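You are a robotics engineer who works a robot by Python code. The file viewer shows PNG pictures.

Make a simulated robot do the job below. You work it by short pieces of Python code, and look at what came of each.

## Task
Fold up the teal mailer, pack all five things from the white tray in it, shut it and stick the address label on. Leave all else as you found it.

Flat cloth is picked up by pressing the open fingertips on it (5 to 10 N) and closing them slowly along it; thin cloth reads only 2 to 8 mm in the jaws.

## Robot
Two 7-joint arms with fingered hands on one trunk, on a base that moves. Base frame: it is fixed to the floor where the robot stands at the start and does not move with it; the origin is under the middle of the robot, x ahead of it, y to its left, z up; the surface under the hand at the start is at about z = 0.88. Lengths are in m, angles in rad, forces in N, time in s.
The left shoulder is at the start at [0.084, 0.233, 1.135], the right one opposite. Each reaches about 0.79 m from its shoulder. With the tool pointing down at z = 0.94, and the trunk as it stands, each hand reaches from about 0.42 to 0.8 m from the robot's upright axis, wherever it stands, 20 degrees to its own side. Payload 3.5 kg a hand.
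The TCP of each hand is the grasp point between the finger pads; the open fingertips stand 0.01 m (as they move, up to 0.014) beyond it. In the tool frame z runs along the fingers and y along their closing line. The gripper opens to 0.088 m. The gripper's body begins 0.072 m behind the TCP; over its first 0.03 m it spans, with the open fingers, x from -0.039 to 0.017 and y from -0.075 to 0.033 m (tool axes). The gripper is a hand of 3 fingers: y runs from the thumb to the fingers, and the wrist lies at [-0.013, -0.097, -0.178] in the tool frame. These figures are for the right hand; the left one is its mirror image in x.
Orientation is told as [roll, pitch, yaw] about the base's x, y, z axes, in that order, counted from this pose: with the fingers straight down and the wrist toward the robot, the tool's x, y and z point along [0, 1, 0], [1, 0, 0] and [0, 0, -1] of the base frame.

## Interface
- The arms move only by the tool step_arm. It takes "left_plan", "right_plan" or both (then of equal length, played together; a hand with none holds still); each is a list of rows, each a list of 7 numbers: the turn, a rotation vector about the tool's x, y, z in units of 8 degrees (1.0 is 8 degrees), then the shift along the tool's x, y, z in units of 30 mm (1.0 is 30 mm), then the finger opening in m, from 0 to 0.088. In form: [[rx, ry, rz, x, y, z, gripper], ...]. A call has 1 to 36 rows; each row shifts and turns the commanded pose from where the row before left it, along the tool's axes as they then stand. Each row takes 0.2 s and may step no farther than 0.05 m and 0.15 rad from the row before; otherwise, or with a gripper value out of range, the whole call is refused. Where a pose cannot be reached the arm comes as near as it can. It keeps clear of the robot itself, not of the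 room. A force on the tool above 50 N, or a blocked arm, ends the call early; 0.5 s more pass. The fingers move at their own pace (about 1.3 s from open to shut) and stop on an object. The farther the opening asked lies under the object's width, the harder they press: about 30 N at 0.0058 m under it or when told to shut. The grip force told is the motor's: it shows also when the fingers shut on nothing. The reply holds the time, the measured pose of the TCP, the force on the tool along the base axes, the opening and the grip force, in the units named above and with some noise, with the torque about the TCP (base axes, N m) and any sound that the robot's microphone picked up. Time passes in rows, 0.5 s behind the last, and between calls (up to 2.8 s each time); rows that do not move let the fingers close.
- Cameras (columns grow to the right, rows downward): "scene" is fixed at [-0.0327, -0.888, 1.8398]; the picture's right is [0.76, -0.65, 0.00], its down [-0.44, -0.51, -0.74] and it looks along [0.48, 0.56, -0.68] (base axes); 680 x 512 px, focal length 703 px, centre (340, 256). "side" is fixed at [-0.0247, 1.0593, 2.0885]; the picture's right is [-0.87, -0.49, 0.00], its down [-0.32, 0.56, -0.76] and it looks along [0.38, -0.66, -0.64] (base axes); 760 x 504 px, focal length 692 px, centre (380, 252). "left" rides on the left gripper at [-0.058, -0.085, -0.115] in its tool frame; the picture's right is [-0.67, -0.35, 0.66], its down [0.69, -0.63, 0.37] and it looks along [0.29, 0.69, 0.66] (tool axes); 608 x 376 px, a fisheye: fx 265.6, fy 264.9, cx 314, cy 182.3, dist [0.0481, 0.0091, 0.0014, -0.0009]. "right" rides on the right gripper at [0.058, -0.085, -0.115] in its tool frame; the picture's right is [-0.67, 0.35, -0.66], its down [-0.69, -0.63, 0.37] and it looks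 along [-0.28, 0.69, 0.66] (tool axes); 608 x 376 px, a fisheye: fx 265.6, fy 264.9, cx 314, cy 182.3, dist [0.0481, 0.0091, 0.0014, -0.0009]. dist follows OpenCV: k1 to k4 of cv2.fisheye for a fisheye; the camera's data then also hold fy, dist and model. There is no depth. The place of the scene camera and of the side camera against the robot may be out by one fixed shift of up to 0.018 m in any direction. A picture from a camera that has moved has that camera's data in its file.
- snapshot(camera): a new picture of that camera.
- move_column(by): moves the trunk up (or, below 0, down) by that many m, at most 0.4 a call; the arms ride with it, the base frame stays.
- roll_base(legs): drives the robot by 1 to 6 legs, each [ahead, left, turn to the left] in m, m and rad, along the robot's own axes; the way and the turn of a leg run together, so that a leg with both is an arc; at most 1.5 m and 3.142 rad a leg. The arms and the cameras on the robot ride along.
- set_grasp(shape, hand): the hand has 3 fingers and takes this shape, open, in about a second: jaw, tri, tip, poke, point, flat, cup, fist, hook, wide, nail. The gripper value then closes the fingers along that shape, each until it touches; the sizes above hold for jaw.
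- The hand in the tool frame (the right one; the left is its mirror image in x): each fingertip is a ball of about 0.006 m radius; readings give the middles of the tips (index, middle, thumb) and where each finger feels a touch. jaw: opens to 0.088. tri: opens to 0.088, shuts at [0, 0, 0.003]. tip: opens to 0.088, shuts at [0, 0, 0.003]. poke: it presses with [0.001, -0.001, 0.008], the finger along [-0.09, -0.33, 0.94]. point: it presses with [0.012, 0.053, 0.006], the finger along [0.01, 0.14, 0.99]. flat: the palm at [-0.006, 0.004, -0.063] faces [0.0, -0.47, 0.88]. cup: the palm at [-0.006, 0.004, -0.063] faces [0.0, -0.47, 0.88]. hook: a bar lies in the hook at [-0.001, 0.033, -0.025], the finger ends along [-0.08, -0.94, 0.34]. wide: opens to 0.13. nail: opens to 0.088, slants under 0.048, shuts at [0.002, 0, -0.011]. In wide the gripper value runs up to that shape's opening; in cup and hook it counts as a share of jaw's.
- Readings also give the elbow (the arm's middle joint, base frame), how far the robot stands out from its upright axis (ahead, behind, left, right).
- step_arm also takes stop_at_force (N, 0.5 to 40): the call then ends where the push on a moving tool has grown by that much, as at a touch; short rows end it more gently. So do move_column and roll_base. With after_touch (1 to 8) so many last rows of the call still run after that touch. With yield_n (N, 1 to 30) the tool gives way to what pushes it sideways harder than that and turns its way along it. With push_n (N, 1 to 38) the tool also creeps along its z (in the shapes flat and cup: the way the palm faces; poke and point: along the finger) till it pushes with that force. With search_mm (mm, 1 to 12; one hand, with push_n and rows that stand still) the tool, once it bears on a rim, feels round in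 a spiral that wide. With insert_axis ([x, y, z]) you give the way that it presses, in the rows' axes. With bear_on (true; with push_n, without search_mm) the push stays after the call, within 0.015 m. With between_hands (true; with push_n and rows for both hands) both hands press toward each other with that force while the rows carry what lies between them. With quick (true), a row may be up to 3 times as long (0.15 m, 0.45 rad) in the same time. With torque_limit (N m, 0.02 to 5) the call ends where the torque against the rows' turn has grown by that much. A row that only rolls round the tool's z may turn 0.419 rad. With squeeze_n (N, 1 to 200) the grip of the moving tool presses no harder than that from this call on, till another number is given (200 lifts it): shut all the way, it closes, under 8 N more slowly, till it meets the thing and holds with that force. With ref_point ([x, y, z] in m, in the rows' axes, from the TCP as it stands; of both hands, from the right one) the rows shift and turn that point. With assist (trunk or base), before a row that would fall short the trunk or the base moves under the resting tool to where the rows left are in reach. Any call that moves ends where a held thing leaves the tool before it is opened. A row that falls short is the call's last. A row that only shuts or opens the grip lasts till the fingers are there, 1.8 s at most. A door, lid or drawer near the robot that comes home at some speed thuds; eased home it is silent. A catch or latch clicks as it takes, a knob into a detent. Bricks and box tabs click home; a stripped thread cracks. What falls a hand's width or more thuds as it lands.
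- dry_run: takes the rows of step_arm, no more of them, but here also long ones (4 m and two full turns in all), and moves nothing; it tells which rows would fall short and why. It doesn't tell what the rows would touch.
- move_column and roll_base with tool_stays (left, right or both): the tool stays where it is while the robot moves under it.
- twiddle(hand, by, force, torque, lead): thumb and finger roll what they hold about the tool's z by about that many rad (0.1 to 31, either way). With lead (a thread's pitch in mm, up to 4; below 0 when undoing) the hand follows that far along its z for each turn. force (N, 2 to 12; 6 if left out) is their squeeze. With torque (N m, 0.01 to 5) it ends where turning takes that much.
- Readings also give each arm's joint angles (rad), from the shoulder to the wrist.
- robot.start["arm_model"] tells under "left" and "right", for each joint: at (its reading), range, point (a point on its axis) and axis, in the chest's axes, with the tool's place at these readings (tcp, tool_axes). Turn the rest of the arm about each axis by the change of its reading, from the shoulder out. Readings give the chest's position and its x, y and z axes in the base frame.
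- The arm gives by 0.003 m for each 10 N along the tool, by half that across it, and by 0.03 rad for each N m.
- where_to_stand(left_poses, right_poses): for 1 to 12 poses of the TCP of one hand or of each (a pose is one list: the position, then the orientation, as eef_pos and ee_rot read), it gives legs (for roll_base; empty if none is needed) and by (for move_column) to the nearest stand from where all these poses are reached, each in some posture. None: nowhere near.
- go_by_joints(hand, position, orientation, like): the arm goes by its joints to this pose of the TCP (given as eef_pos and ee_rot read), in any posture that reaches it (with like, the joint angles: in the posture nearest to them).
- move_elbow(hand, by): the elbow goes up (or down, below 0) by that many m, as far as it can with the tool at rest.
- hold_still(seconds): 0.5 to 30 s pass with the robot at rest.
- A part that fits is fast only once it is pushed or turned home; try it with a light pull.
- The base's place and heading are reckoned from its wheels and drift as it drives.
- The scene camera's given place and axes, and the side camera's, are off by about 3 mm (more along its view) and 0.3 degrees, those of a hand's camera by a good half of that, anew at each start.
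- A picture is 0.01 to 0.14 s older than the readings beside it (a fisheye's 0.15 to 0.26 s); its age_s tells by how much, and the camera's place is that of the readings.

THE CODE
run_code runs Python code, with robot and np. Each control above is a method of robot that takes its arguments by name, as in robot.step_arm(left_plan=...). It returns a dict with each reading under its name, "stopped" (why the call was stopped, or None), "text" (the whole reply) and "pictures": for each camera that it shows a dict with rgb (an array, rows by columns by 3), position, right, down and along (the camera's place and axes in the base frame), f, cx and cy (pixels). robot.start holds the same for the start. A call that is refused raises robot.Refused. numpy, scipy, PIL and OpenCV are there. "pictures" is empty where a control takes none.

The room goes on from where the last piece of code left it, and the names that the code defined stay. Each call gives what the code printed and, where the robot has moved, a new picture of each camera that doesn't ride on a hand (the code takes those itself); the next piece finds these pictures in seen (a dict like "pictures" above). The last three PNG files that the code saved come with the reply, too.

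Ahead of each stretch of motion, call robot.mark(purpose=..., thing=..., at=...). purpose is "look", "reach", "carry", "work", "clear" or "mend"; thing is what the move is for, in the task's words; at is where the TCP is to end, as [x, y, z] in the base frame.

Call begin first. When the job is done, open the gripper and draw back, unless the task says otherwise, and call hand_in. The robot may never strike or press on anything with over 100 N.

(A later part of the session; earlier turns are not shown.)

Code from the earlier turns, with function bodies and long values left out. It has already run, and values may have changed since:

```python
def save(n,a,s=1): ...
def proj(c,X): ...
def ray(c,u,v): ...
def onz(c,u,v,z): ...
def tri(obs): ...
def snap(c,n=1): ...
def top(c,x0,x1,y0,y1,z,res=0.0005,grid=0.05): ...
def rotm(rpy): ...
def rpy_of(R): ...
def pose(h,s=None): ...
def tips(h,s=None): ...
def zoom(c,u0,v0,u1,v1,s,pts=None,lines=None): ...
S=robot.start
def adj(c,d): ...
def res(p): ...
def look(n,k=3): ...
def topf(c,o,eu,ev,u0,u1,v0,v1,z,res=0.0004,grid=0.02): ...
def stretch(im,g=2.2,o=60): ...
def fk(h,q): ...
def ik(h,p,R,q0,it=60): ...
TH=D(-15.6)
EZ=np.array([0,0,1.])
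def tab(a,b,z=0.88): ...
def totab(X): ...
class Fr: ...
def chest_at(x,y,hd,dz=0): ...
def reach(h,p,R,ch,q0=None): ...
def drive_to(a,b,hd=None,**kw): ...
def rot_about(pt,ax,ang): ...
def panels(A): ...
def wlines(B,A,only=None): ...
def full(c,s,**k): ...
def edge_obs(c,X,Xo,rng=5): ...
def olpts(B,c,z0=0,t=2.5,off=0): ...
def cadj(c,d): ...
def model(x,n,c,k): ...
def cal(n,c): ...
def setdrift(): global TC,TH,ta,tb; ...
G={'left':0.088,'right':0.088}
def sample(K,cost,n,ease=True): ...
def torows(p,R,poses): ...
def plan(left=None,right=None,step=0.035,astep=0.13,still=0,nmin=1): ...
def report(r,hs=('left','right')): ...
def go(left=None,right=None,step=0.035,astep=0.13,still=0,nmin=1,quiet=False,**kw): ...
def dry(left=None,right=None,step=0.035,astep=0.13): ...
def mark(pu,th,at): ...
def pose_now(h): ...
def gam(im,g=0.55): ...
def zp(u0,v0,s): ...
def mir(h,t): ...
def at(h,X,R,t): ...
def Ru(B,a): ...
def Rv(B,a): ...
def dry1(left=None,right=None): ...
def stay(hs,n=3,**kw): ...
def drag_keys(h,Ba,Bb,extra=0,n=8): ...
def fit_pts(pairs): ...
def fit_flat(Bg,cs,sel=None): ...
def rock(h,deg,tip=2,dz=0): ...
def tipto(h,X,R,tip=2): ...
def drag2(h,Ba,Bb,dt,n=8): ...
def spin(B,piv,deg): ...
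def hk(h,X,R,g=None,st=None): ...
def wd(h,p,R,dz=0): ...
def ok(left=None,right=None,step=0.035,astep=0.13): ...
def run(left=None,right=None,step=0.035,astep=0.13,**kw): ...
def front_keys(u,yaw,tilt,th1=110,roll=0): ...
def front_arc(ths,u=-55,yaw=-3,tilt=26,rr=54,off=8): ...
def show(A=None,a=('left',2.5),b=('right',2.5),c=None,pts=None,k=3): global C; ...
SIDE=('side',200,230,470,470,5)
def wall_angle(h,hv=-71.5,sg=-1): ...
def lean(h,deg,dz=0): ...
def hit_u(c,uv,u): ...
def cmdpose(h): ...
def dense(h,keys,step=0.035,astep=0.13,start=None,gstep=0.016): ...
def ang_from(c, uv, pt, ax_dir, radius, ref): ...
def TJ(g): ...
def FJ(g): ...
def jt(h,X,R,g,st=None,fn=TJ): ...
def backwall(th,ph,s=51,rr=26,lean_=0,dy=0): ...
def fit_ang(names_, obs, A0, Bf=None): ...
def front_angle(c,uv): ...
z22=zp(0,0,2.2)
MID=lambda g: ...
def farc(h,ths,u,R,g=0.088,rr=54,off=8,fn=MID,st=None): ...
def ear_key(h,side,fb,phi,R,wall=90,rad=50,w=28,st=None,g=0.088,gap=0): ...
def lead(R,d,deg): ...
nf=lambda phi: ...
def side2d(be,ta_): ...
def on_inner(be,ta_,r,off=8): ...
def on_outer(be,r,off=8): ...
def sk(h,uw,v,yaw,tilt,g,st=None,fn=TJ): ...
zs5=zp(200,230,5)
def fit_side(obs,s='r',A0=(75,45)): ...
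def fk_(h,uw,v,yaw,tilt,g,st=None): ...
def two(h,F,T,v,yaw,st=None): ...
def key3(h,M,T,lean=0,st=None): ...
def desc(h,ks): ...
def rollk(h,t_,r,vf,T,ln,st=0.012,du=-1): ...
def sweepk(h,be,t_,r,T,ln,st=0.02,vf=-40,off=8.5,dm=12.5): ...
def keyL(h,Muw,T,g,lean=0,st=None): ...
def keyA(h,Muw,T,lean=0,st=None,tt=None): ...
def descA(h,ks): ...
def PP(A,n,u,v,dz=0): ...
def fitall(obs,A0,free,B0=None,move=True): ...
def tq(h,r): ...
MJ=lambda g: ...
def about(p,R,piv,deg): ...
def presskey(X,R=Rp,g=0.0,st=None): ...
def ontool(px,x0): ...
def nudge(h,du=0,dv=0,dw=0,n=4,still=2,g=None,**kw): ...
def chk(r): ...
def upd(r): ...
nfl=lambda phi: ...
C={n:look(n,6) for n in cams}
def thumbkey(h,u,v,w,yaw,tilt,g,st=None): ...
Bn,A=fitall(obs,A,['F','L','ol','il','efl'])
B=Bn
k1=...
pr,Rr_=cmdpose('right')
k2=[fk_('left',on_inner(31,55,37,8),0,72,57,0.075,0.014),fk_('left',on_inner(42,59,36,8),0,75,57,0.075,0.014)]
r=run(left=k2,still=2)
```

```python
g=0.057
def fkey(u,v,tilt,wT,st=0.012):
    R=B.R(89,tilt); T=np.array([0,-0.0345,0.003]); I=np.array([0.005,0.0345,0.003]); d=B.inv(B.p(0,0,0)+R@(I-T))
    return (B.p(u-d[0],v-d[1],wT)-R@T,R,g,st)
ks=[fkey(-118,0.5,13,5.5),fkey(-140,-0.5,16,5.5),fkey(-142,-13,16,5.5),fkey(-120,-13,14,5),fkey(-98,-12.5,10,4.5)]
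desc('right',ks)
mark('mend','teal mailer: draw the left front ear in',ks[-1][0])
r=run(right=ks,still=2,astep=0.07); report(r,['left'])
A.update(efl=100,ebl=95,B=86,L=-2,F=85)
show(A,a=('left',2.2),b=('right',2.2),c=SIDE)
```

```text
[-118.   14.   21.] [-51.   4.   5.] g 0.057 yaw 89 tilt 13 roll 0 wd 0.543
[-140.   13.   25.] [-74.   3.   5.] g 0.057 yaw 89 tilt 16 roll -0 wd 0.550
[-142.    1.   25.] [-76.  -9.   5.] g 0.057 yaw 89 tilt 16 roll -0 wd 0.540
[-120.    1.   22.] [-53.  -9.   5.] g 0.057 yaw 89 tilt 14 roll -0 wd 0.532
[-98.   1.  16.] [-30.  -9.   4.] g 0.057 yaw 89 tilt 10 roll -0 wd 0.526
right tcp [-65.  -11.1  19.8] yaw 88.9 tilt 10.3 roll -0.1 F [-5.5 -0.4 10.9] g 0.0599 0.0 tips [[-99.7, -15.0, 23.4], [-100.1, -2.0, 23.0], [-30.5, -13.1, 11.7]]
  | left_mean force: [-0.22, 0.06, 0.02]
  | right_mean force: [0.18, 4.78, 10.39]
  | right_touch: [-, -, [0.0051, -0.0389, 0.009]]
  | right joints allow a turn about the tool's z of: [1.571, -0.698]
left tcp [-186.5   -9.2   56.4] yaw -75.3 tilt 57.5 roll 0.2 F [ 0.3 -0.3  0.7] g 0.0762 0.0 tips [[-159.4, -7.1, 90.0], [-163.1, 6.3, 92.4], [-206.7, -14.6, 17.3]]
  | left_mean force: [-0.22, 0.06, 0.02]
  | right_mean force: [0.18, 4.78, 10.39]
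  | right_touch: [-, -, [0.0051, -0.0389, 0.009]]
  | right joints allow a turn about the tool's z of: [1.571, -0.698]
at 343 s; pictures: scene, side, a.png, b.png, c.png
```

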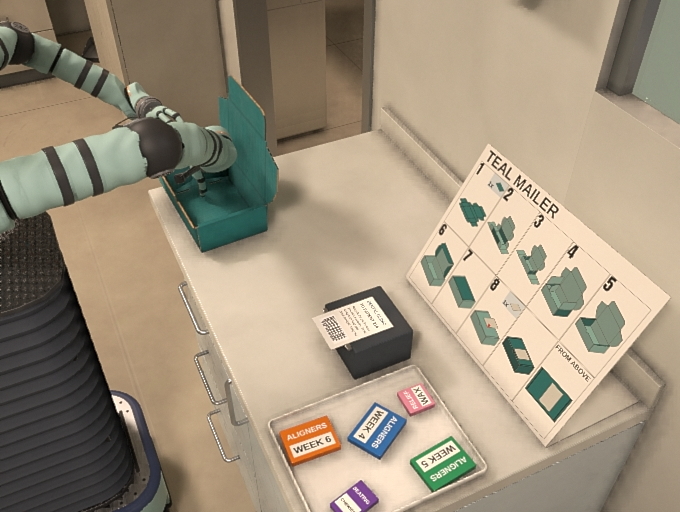

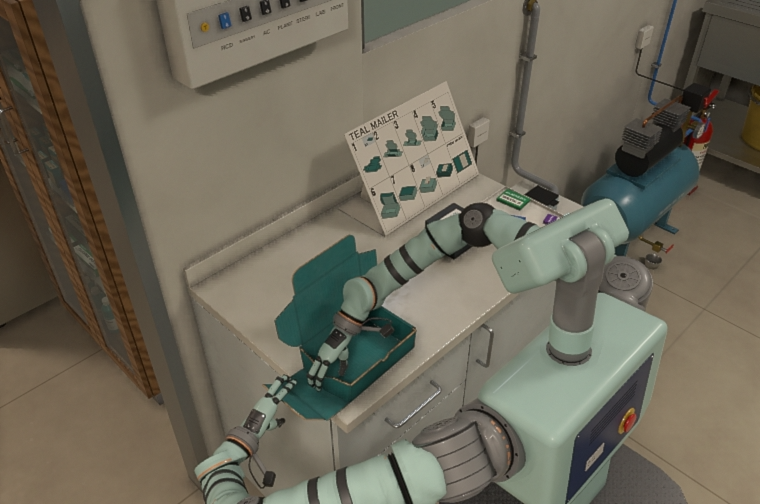

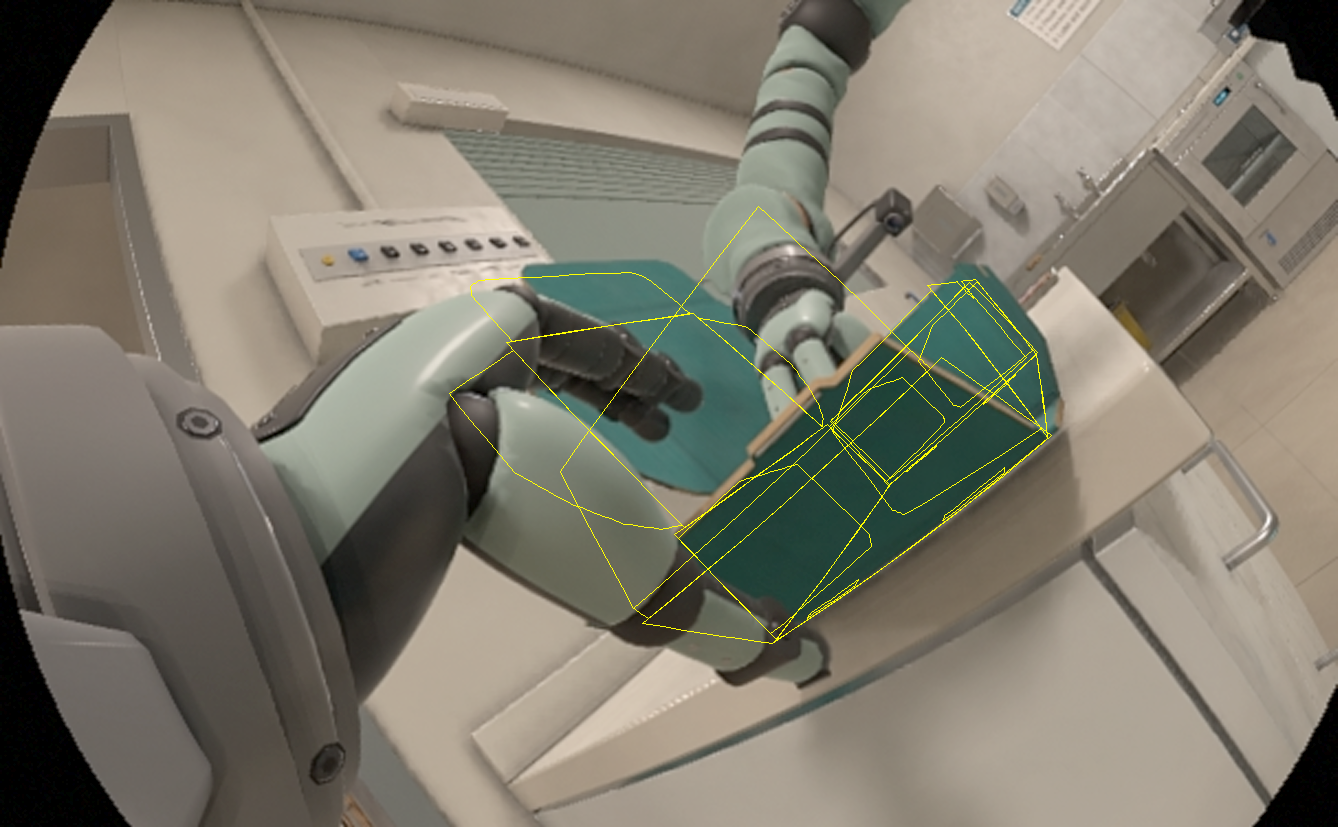

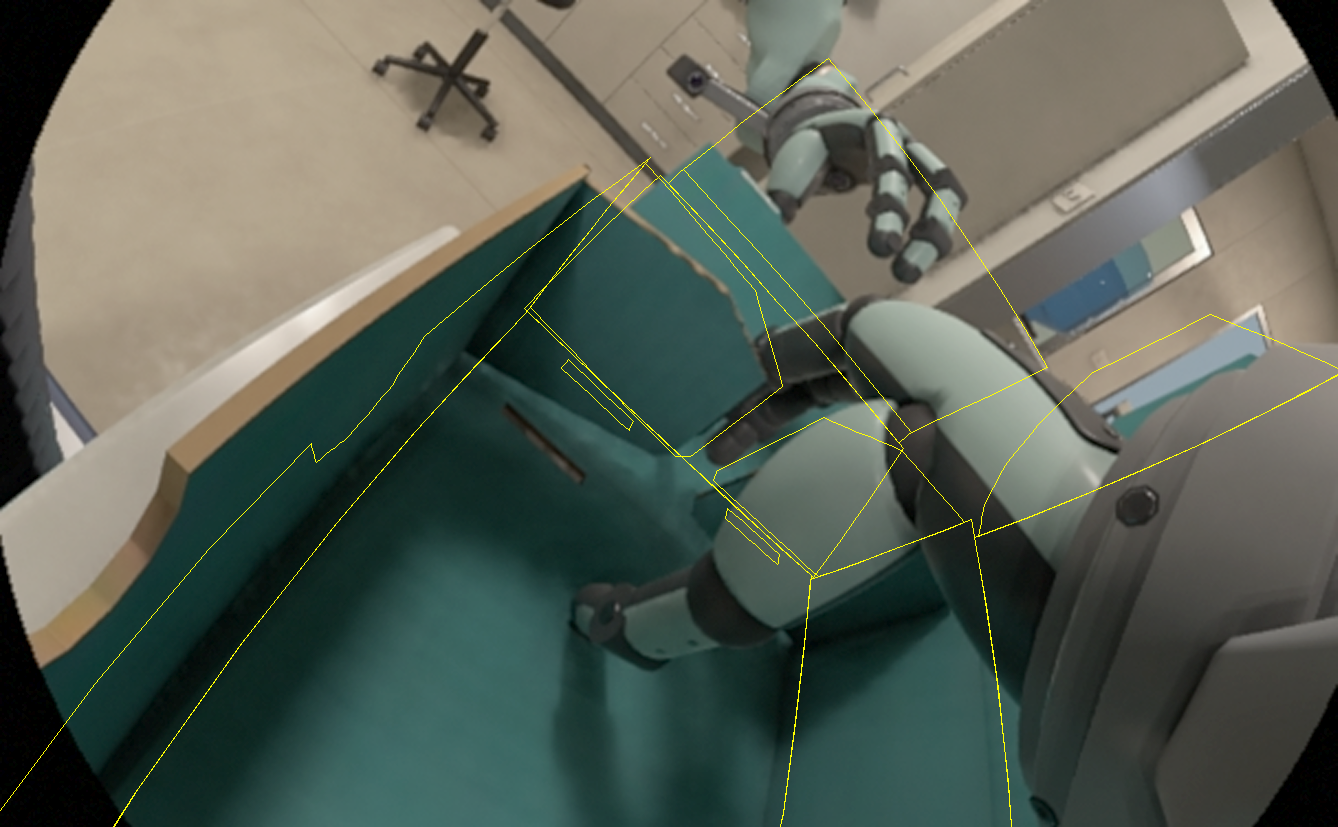

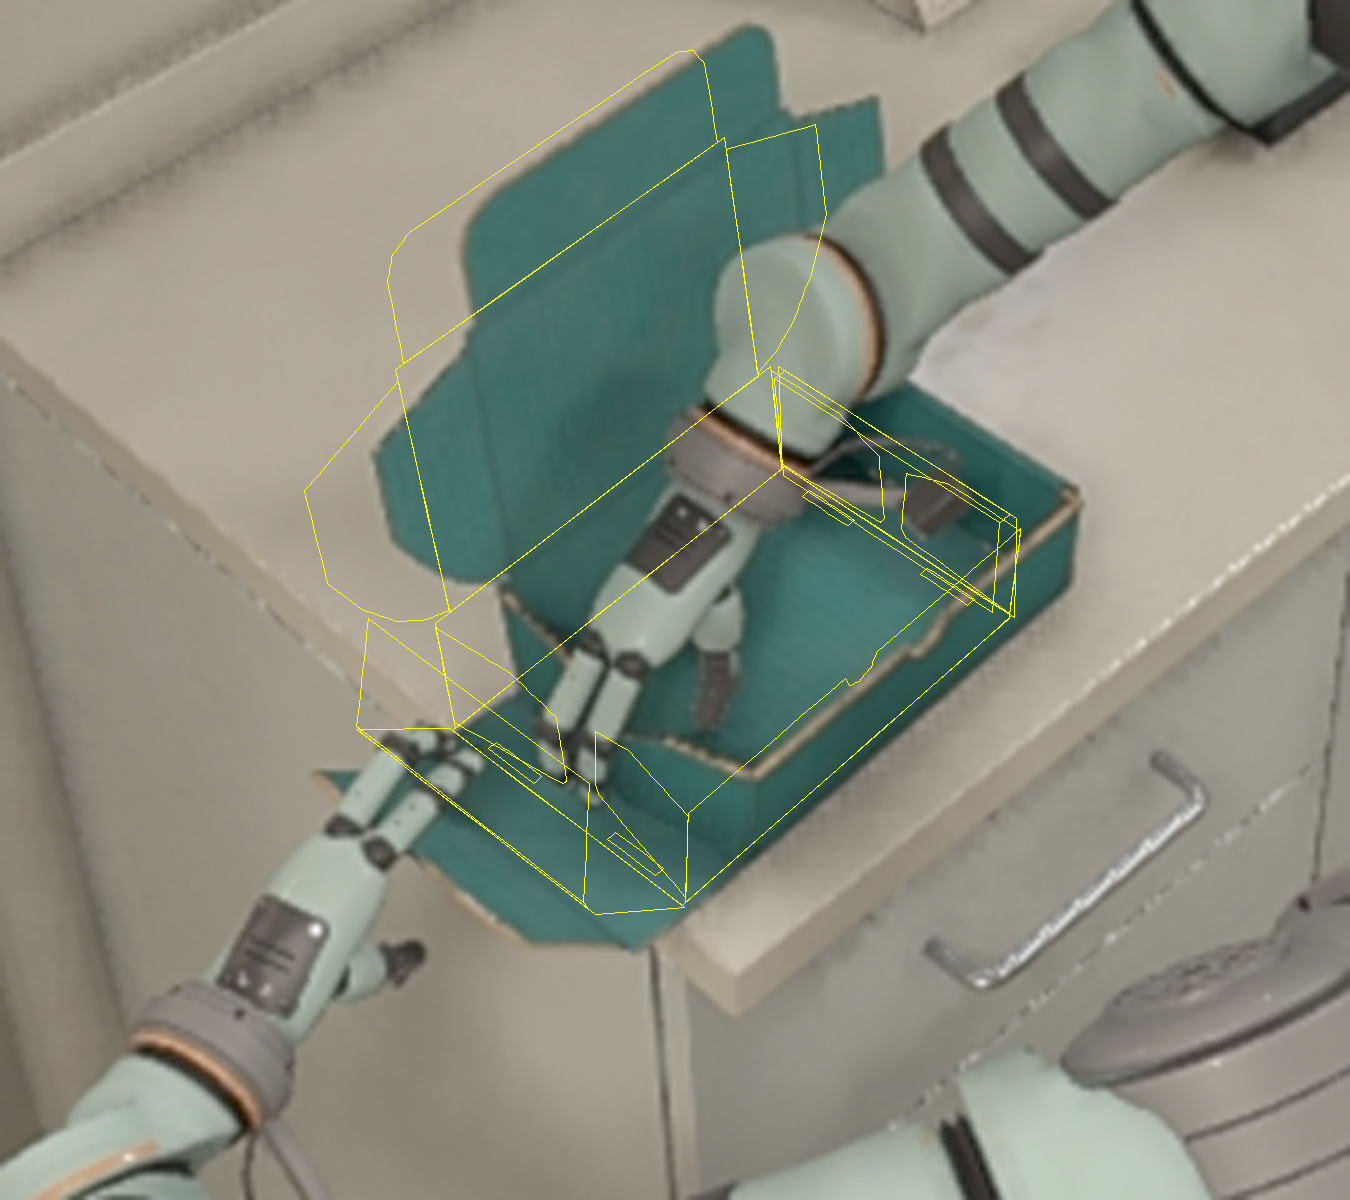

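```python
A.update(efl=76,ebl=84,ol=3,il=45)
obs=[(C['right'],z22(466,352),('floor',-105,-70,0)),(C['right'],z22(587,172),('F',-106,-136,-1.5)),(C['right'],z22(668,453),('efl',-171.5,-77,0)),(C['right'],z22(168,452),('F',-10,-136,-3)),(C['right'],z22(712,146),('il',-243.5,-65.5,0)),(C['right'],z22(695,495),('ebl',-173,79,0)),(C['right'],z22(583,480),('floor',-102,-23,0)),(C['right'],z22(505,408),('floor',-102,-52,0)),
(C['left'],z22(886,340),('il',-243.5,-65.5,-3)),(C['left'],z22(957,266),('F',-106,-136,-3)),
(C['side'],zs5(528,944),('il',-243.5,-65.5,-1.5)),(C['side'],zs5(315,772),('il',-243.5,65.5,-1.5)),(C['side'],zs5(1080,492),('F',106,-136,-1.5)),(C['side'],zs5(757,778),('F',-106,-136,-1.5)),(C['side'],zs5(637,950),('ol',-174,-73,-1.5)),(C['side'],zs5(878,95),('flr',153,250,-1.5)),(C['side'],zs5(375,456),('fll',-153,250,-1.5)),(C['side'],zs5(505,596),('B',-106,137.5,-1.5))]
Bn,A=fitall(obs,A,['F','B','L','ol','il','efl','ebl']); B=Bn; print(totab(B.o),np.degrees(B.hd-TH)); report(S)
save('a.png',gam(full(C['right'],2.2,lines=wlines(B,A)),0.7)); save('b.png',gam(full(C['left'],2.2,lines=wlines(B,A)),0.7))
```

```text
shift [30.3 -5.6  0. ] {'F': np.float64(85.4), 'B': np.float64(86.7), 'L': np.float64(-0.7), 'ol': np.float64(1.9), 'il': np.float64(53.0), 'efl': np.float64(77.1), 'ebl': np.float64(82.6)} res [[-1.5, 1.9], [0.2, -3.7], [-1.9, -0.2], [-0.7, 0.9], [-3.2, -2.4], [-0.9, -0.4], [0.9, -1.4], [0.8, -0.2], [-3.6, 2.6], [-1.4, 1.2], [1.7, -0.9], [1.0, -0.7], [-1.0, 1.1], [-1.3, -0.1], [-0.6, 3.2], [-0.9, 1.0], [-0.1, 0.8], [-2.3, -1.3]]
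[0.1376 0.1154 0.88  ] 3.6757532044392223
left tcp [-216.8   -3.5   56.4] yaw -75.3 tilt 57.5 roll 0.2 F [ 0.3 -0.3  0.7] g 0.0762 0.0 tips [[-189.7, -1.5, 90.0], [-193.4, 11.9, 92.4], [-237.0, -8.9, 17.3]]
right tcp [-95.3  -5.5  19.8] yaw 88.9 tilt 10.3 roll -0.1 F [-5.5 -0.4 10.9] g 0.0599 0.0 tips [[-130.0, -9.4, 23.4], [-130.4, 3.6, 23.0], [-60.8, -7.5, 11.7]]
  | left_mean force: [-0.22, 0.06, 0.02]
  | right_mean force: [0.18, 4.78, 10.39]
  | right_touch: [-, -, [0.0051, -0.0389, 0.009]]
  | right joints allow a turn about the tool's z of: [1.571, -0.698]
at 343 s; pictures: a.png, b.png
```

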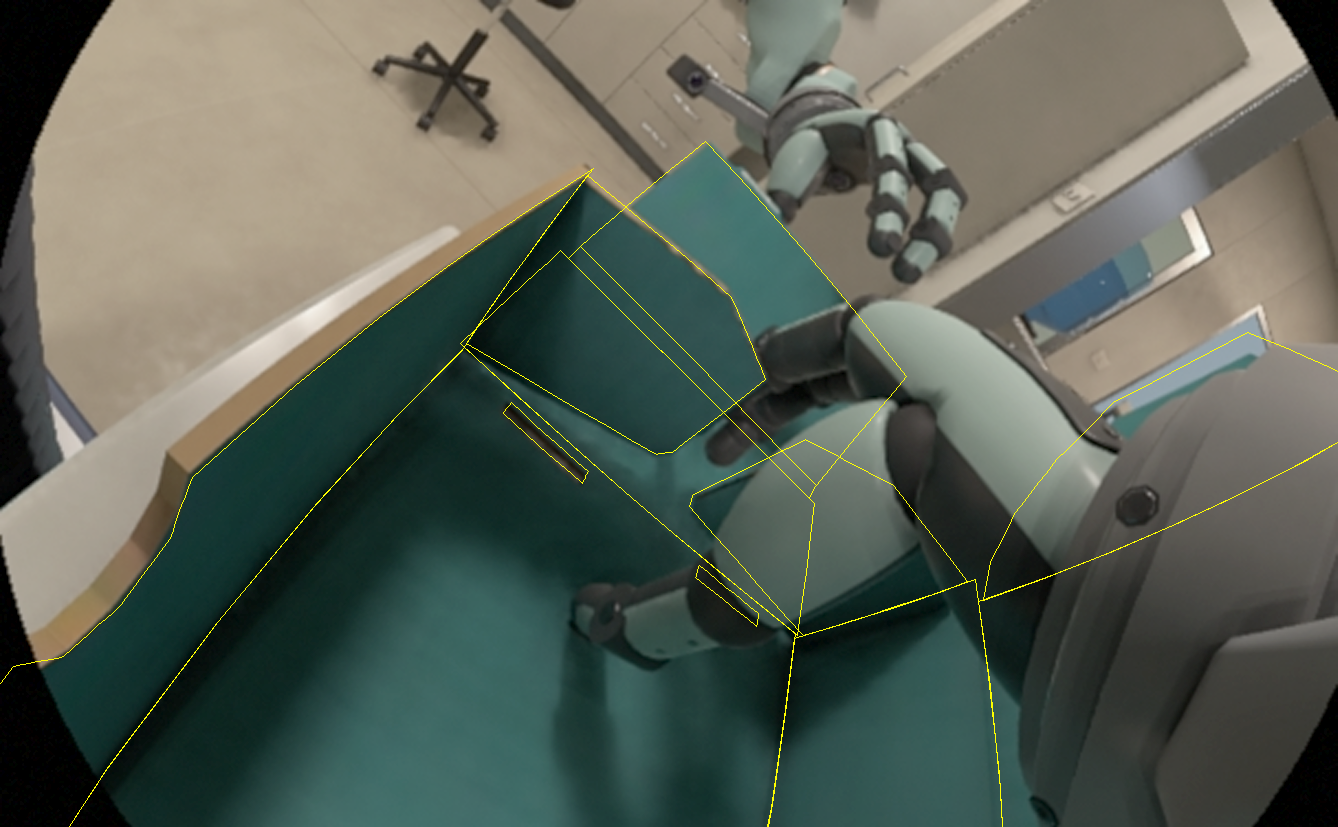

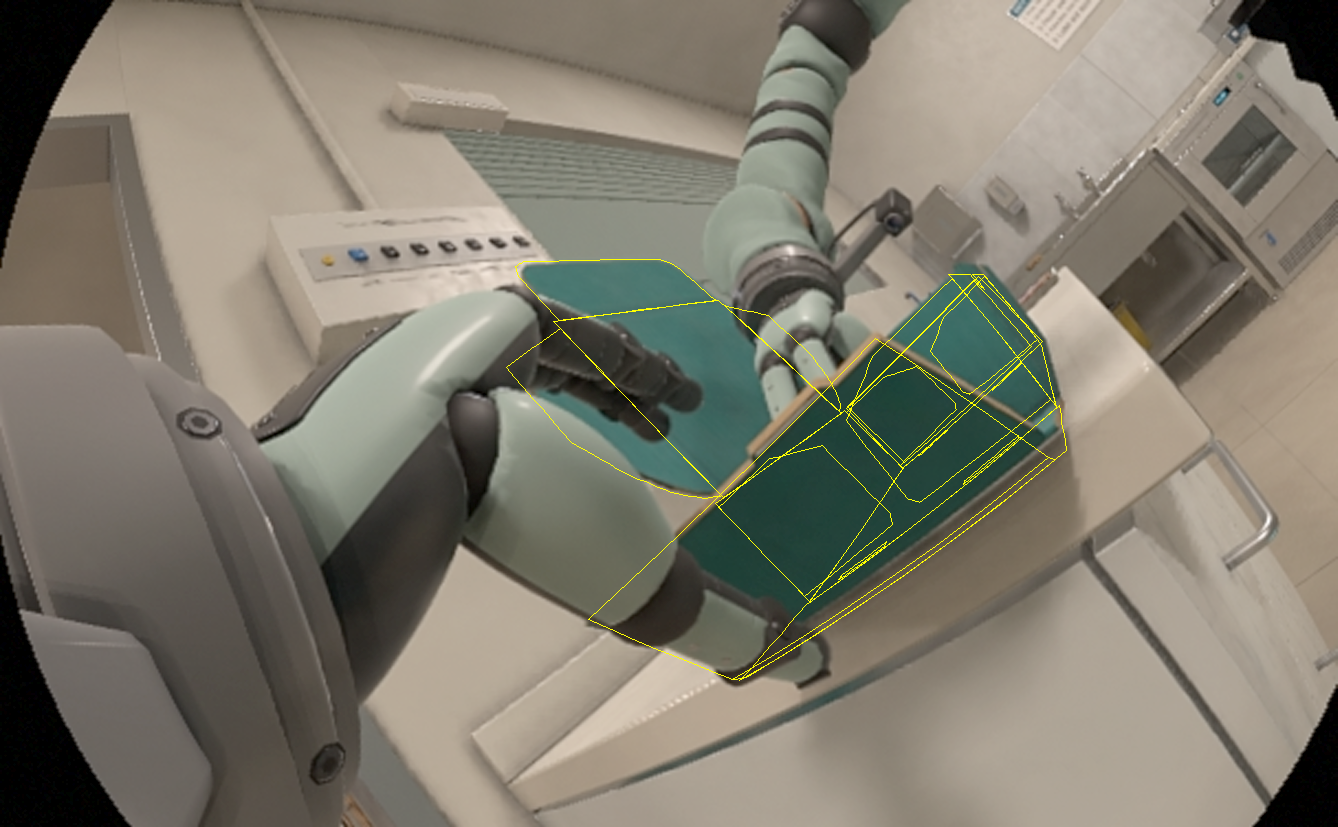

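```python
A.update(ol=7,il=43)
ks=[fkey(-130,-10.5,9,15,0.008),fkey(-98,-11,9,14.5,0.012),fkey(-98,-11,9,4.5,0.006)]
kl=[fk_('left',(236,84),2,72,57,0.076,0.03),fk_('left',(243,52),0,68,57,0.076,0.025),fk_('left',on_inner(7,43,40,15),-1,67,57,0.076,0.02)]
desc('right',ks); desc('left',kl)
mark('mend','teal mailer: draw the left ears in',ks[-1][0])
r=run(left=kl,right=ks,still=2)
if r['stopped']: r=run(left=kl,right=ks,still=2)
A.update(efl=98,ebl=98)
show(A,a=('left',2.2),b=('right',2.2),c=SIDE)
```

```text
[-130.    3.   26.] [-62.  -7.  15.] g 0.057 yaw 89 tilt 9 roll 0 wd 0.520
[-98.   3.  25.] [-30.  -7.  14.] g 0.057 yaw 89 tilt 9 roll 0 wd 0.509
[-98.   3.  15.] [-30.  -7.   4.] g 0.057 yaw 89 tilt 9 roll 0 wd 0.511
[-238.    9.   84.] [-281.  -15.   10.] g 0.076 yaw -72 tilt 57 roll -0 wd 0.504
[-246.    6.   52.] [-287.  -20.  -22.] g 0.076 yaw -68 tilt 57 roll 0 wd 0.511
[-220.    5.   34.] [-260.  -22.  -40.] g 0.076 yaw -67 tilt 57 roll 0 wd 0.507
left tcp [-240.6  -12.5    0.2] yaw -67.7 tilt 56.8 roll 0.5 F [-0.2 -0.4  0.6] g 0.0762 0.0 tips [[-213.6, -6.7, 33.5], [-219.1, 6.1, 35.9], [-260.4, -20.7, -38.6]]
right tcp [-62.1  -6.   18.9] yaw 88.9 tilt 8.3 roll -0.1 F [-0.8  0.5 19.8] g 0.0586 0.0 tips [[-96.9, -9.8, 21.2], [-97.3, 3.2, 20.8], [-29.1, -6.6, 11.8]]
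  | left_mean force: [-0.1, 0.02, 0.09]
  | right_mean force: [0.18, 0.47, 18.94]
  | right_touch: [-, -, [0.0033, -0.0395, 0.0109]]
  | left joints allow a turn about the tool's z of: [4.014, -1.92]
  | right joints allow a turn about the tool's z of: [2.269, -0.873]
at 345 s; pictures: scene, side, a.png, b.png, c.png
```

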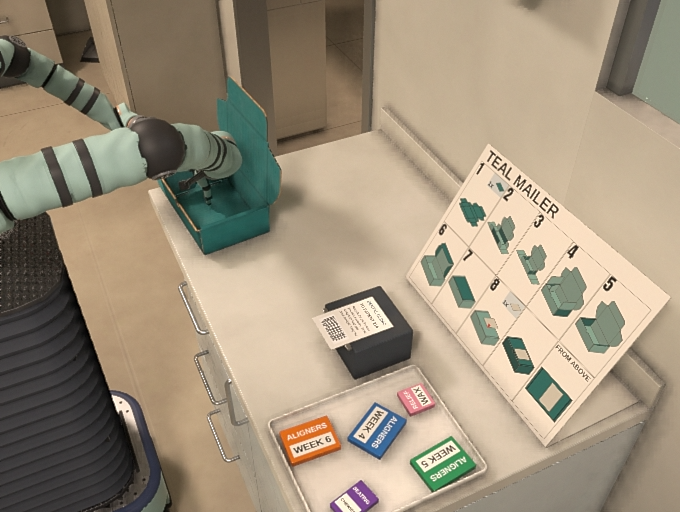

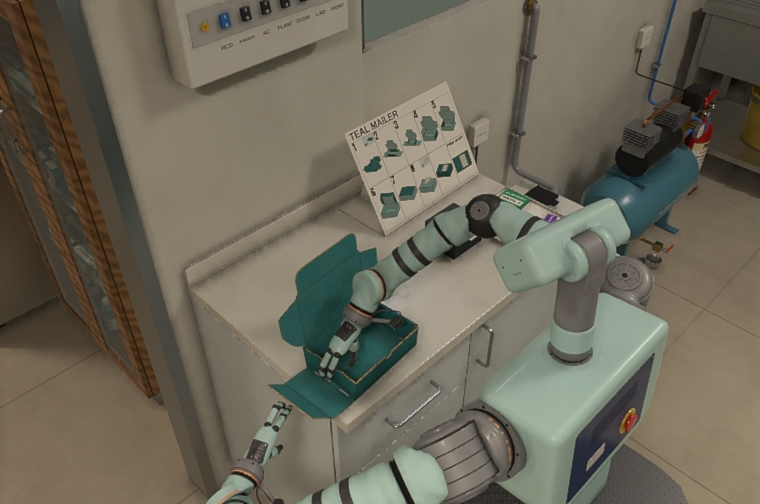

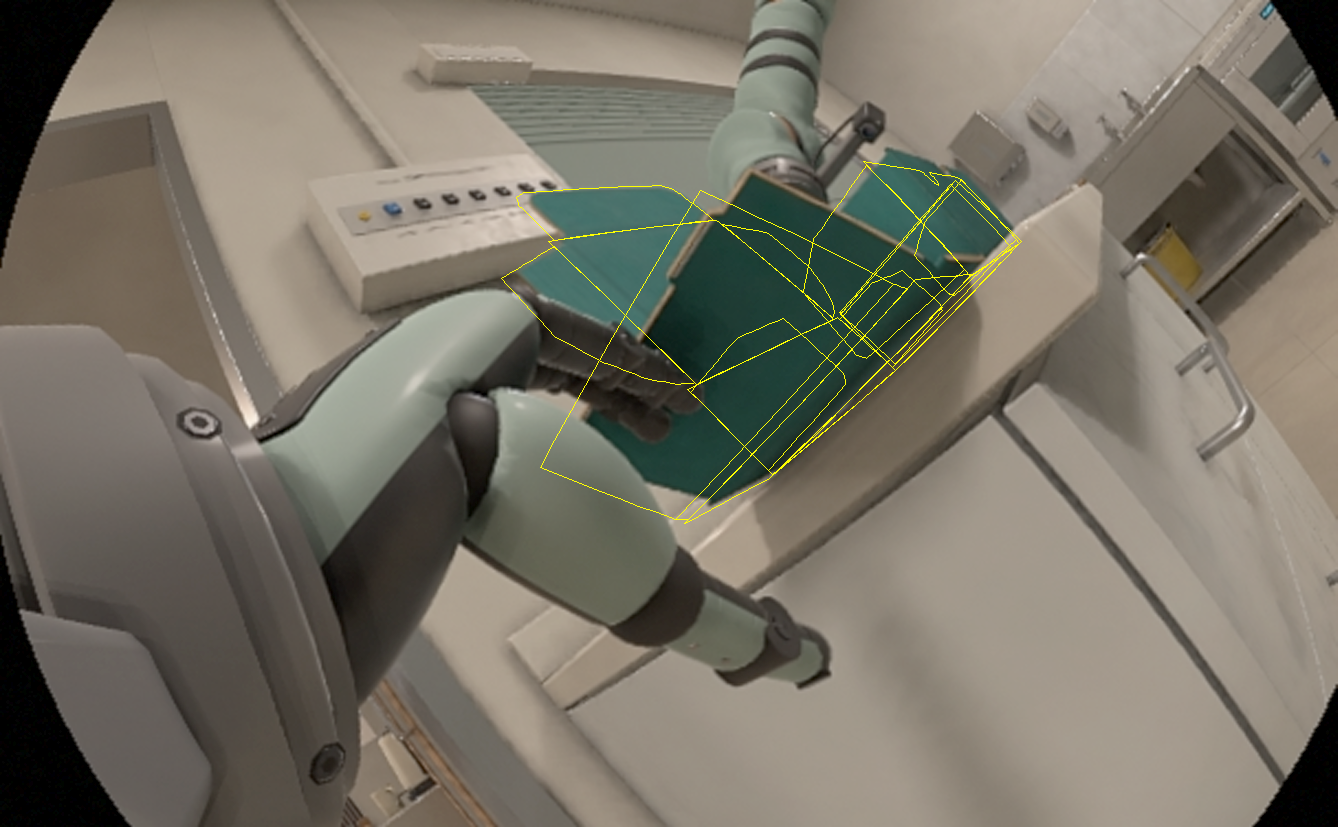

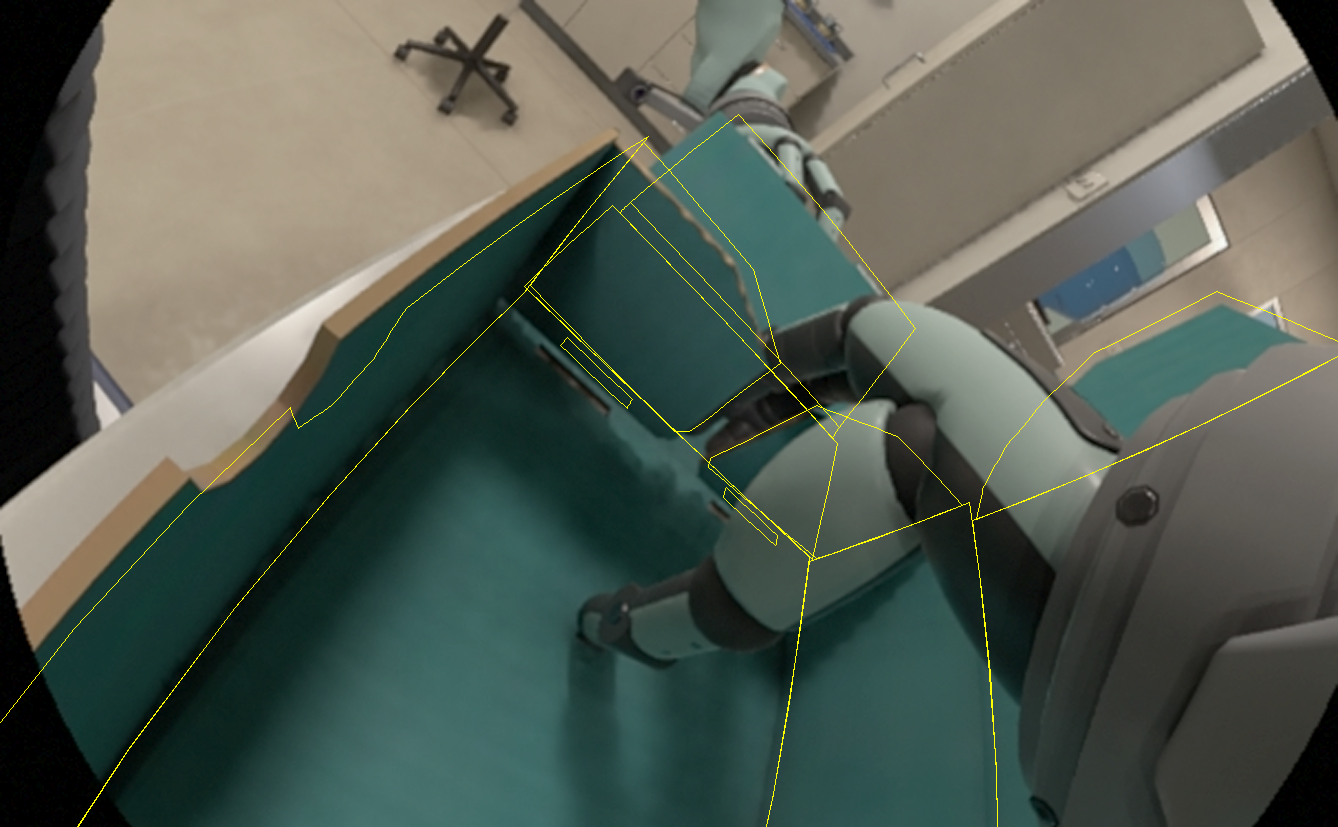

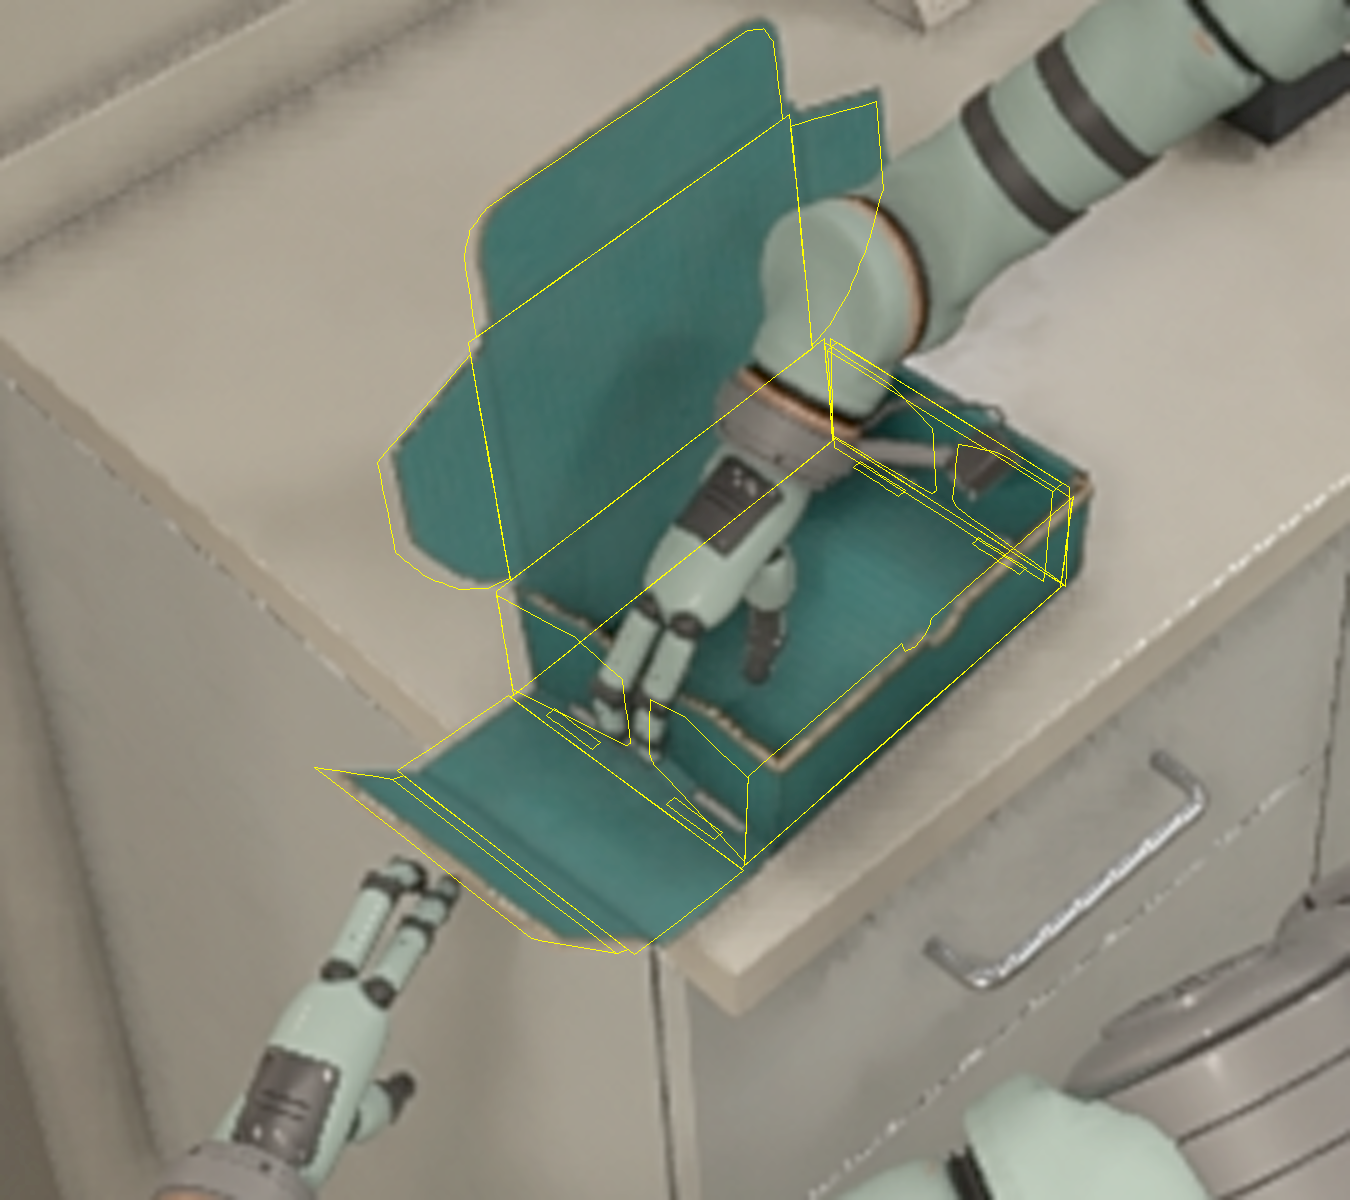

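```python
obs=[(C['right'],z22(499,297),('floor',-105,-70,0)),(C['right'],z22(615,135),('F',-106,-136,-1.5)),(C['right'],z22(668,436),('efl',-171.5,-77,0)),(C['right'],z22(322,322),('F',-10,-136,-3)),(C['right'],z22(722,114),('il',-243.5,-65.5,0)),(C['right'],z22(699,461),('ebl',-173,79,0)),(C['right'],z22(607,411),('floor',-102,-23,0)),(C['right'],z22(538,349),('floor',-102,-52,0)),
(C['left'],z22(755,174),('il',-243.5,-65.5,-3)),(C['left'],z22(888,149),('F',-106,-136,-3)),(C['left'],z22(712,503),('ol',-174,73,-3)),
(C['side'],zs5(557,938),('il',-243.5,-65.5,-1.5)),(C['side'],zs5(338,772),('il',-243.5,65.5,-1.5)),(C['side'],zs5(1090,483),('F',106,-136,-1.5)),(C['side'],zs5(780,770),('F',-106,-136,-1.5)),(C['side'],zs5(660,945),('ol',-174,-73,-1.5)),(C['side'],zs5(880,88),('flr',153,250,-1.5)),(C['side'],zs5(392,453),('fll',-153,250,-1.5)),(C['side'],zs5(522,594),('B',-106,137.5,-1.5))]
Bn,A=fitall(obs,A,['F','B','L','ol','il','efl','ebl']); B=Bn; print(totab(B.o),np.degrees(B.hd-TH)); report(S)
k1=[fk_('left',on_inner(be,t_,36,8),0,yw,57,0.076,0.016) for be,t_,yw in [(8,48,69),(20,55,71),(32,60,74),(44,64,77),(55,67,80),(65,69,82)]]
desc('left',k1)
mark('work','teal mailer: left side wall up',k1[-1][0])
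r=run(left=k1,still=2); report(r,['right'])
A.update(ol=65,il=69)
show(A,a=('left',2.2),b=('right',2.2),c=SIDE)
```

```text
shift [ 9.2 -3.1  1.2] {'F': np.float64(86.8), 'B': np.float64(85.6), 'L': np.float64(-0.7), 'ol': np.float64(5.2), 'il': np.float64(44.0), 'efl': np.float64(94.2), 'ebl': np.float64(96.5)} res [[-1.0, 1.5], [1.7, -2.8], [-2.0, -1.0], [-2.6, 1.9], [-2.3, -2.7], [-0.8, -0.2], [-0.0, -0.3], [-0.6, -1.2], [-5.4, 1.2], [-3.1, 0.7], [-1.5, 6.4], [0.8, 0.7], [0.0, 0.5], [-0.2, 0.1], [-1.0, -0.6], [0.7, 1.6], [-0.4, 0.3], [0.1, 0.2], [-1.9, -1.8]]
[0.147  0.1129 0.88  ] 4.902199458061341
left tcp [-249.9   -4.     0.2] yaw -68.9 tilt 56.8 roll 0.5 F [-0.2 -0.4  0.6] g 0.0762 0.0 tips [[-222.8, 1.2, 33.5], [-228.0, 14.1, 35.9], [-269.9, -11.8, -38.6]]
right tcp [-71.3  -1.4  18.9] yaw 87.6 tilt 8.3 roll -0.1 F [-0.8  0.5 19.8] g 0.0586 0.0 tips [[-106.2, -4.4, 21.2], [-106.3, 8.6, 20.8], [-38.3, -2.6, 11.8]]
  | left_mean force: [-0.1, 0.02, 0.09]
  | right_mean force: [0.18, 0.47, 18.94]
  | right_touch: [-, -, [0.0033, -0.0395, 0.0109]]
  | left joints allow a turn about the tool's z of: [4.014, -1.92]
  | right joints allow a turn about the tool's z of: [2.269, -0.873]
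[-209.    7.   40.] [-250.  -19.  -34.] g 0.076 yaw -69 tilt 57 roll 0 wd 0.497
[-194.    7.   62.] [-236.  -17.  -12.] g 0.076 yaw -71 tilt 57 roll 0 wd 0.485
[-176.    7.   79.] [-220.  -15.    5.] g 0.076 yaw -74 tilt 57 roll -0 wd 0.479
[-155.    7.   91.] [-200.  -13.   17.] g 0.076 yaw -77 tilt 57 roll -0 wd 0.476
[-135.    7.   97.] [-181.  -10.   24.] g 0.076 yaw -80 tilt 57 roll 0 wd 0.478
[-116.    7.  100.] [-163.   -9.   26.] g 0.076 yaw -82 tilt 57 roll 0 wd 0.480
left tcp [-143.    -6.5   62.2] yaw -81.7 tilt 57.1 roll 0.1 F [-1.5 -0.7  1.6] g 0.0751 0.0 tips [[-117.0, -6.3, 97.1], [-116.7, 6.8, 97.7], [-164.0, -9.7, 23.3]]
  | left_mean force: [0.36, 1.17, 1.05]
  | left_touch: [[-0.005, 0.042, 0.0082], [0.0049, 0.0461, 0.0099], -]
  | right_mean force: [-0.36, 1.82, 17.92]
  | right_touch: [[0.0097, 0.0324, -0.0298], -, [0.004, -0.039, 0.0091]]
  | left joints allow a turn about the tool's z of: [4.189, -0.873]
right tcp [-71.6  -1.5  18.5] yaw 87.6 tilt 8.3 roll 0.1 F [-1.  -0.7 17.5] g 0.0563 0.1 tips [[-105.3, -4.5, 20.1], [-106.6, 8.4, 20.4], [-37.3, -2.7, 11.3]]
  | left_mean force: [0.36, 1.17, 1.05]
  | left_touch: [[-0.005, 0.042, 0.0082], [0.0049, 0.0461, 0.0099], -]
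  | right_mean force: [-0.36, 1.82, 17.92]
  | right_touch: [[0.0097, 0.0324, -0.0298], -, [0.004, -0.039, 0.0091]]
  | left joints allow a turn about the tool's z of: [4.189, -0.873]
at 349 s; pictures: scene, side, a.png, b.png, c.png
```

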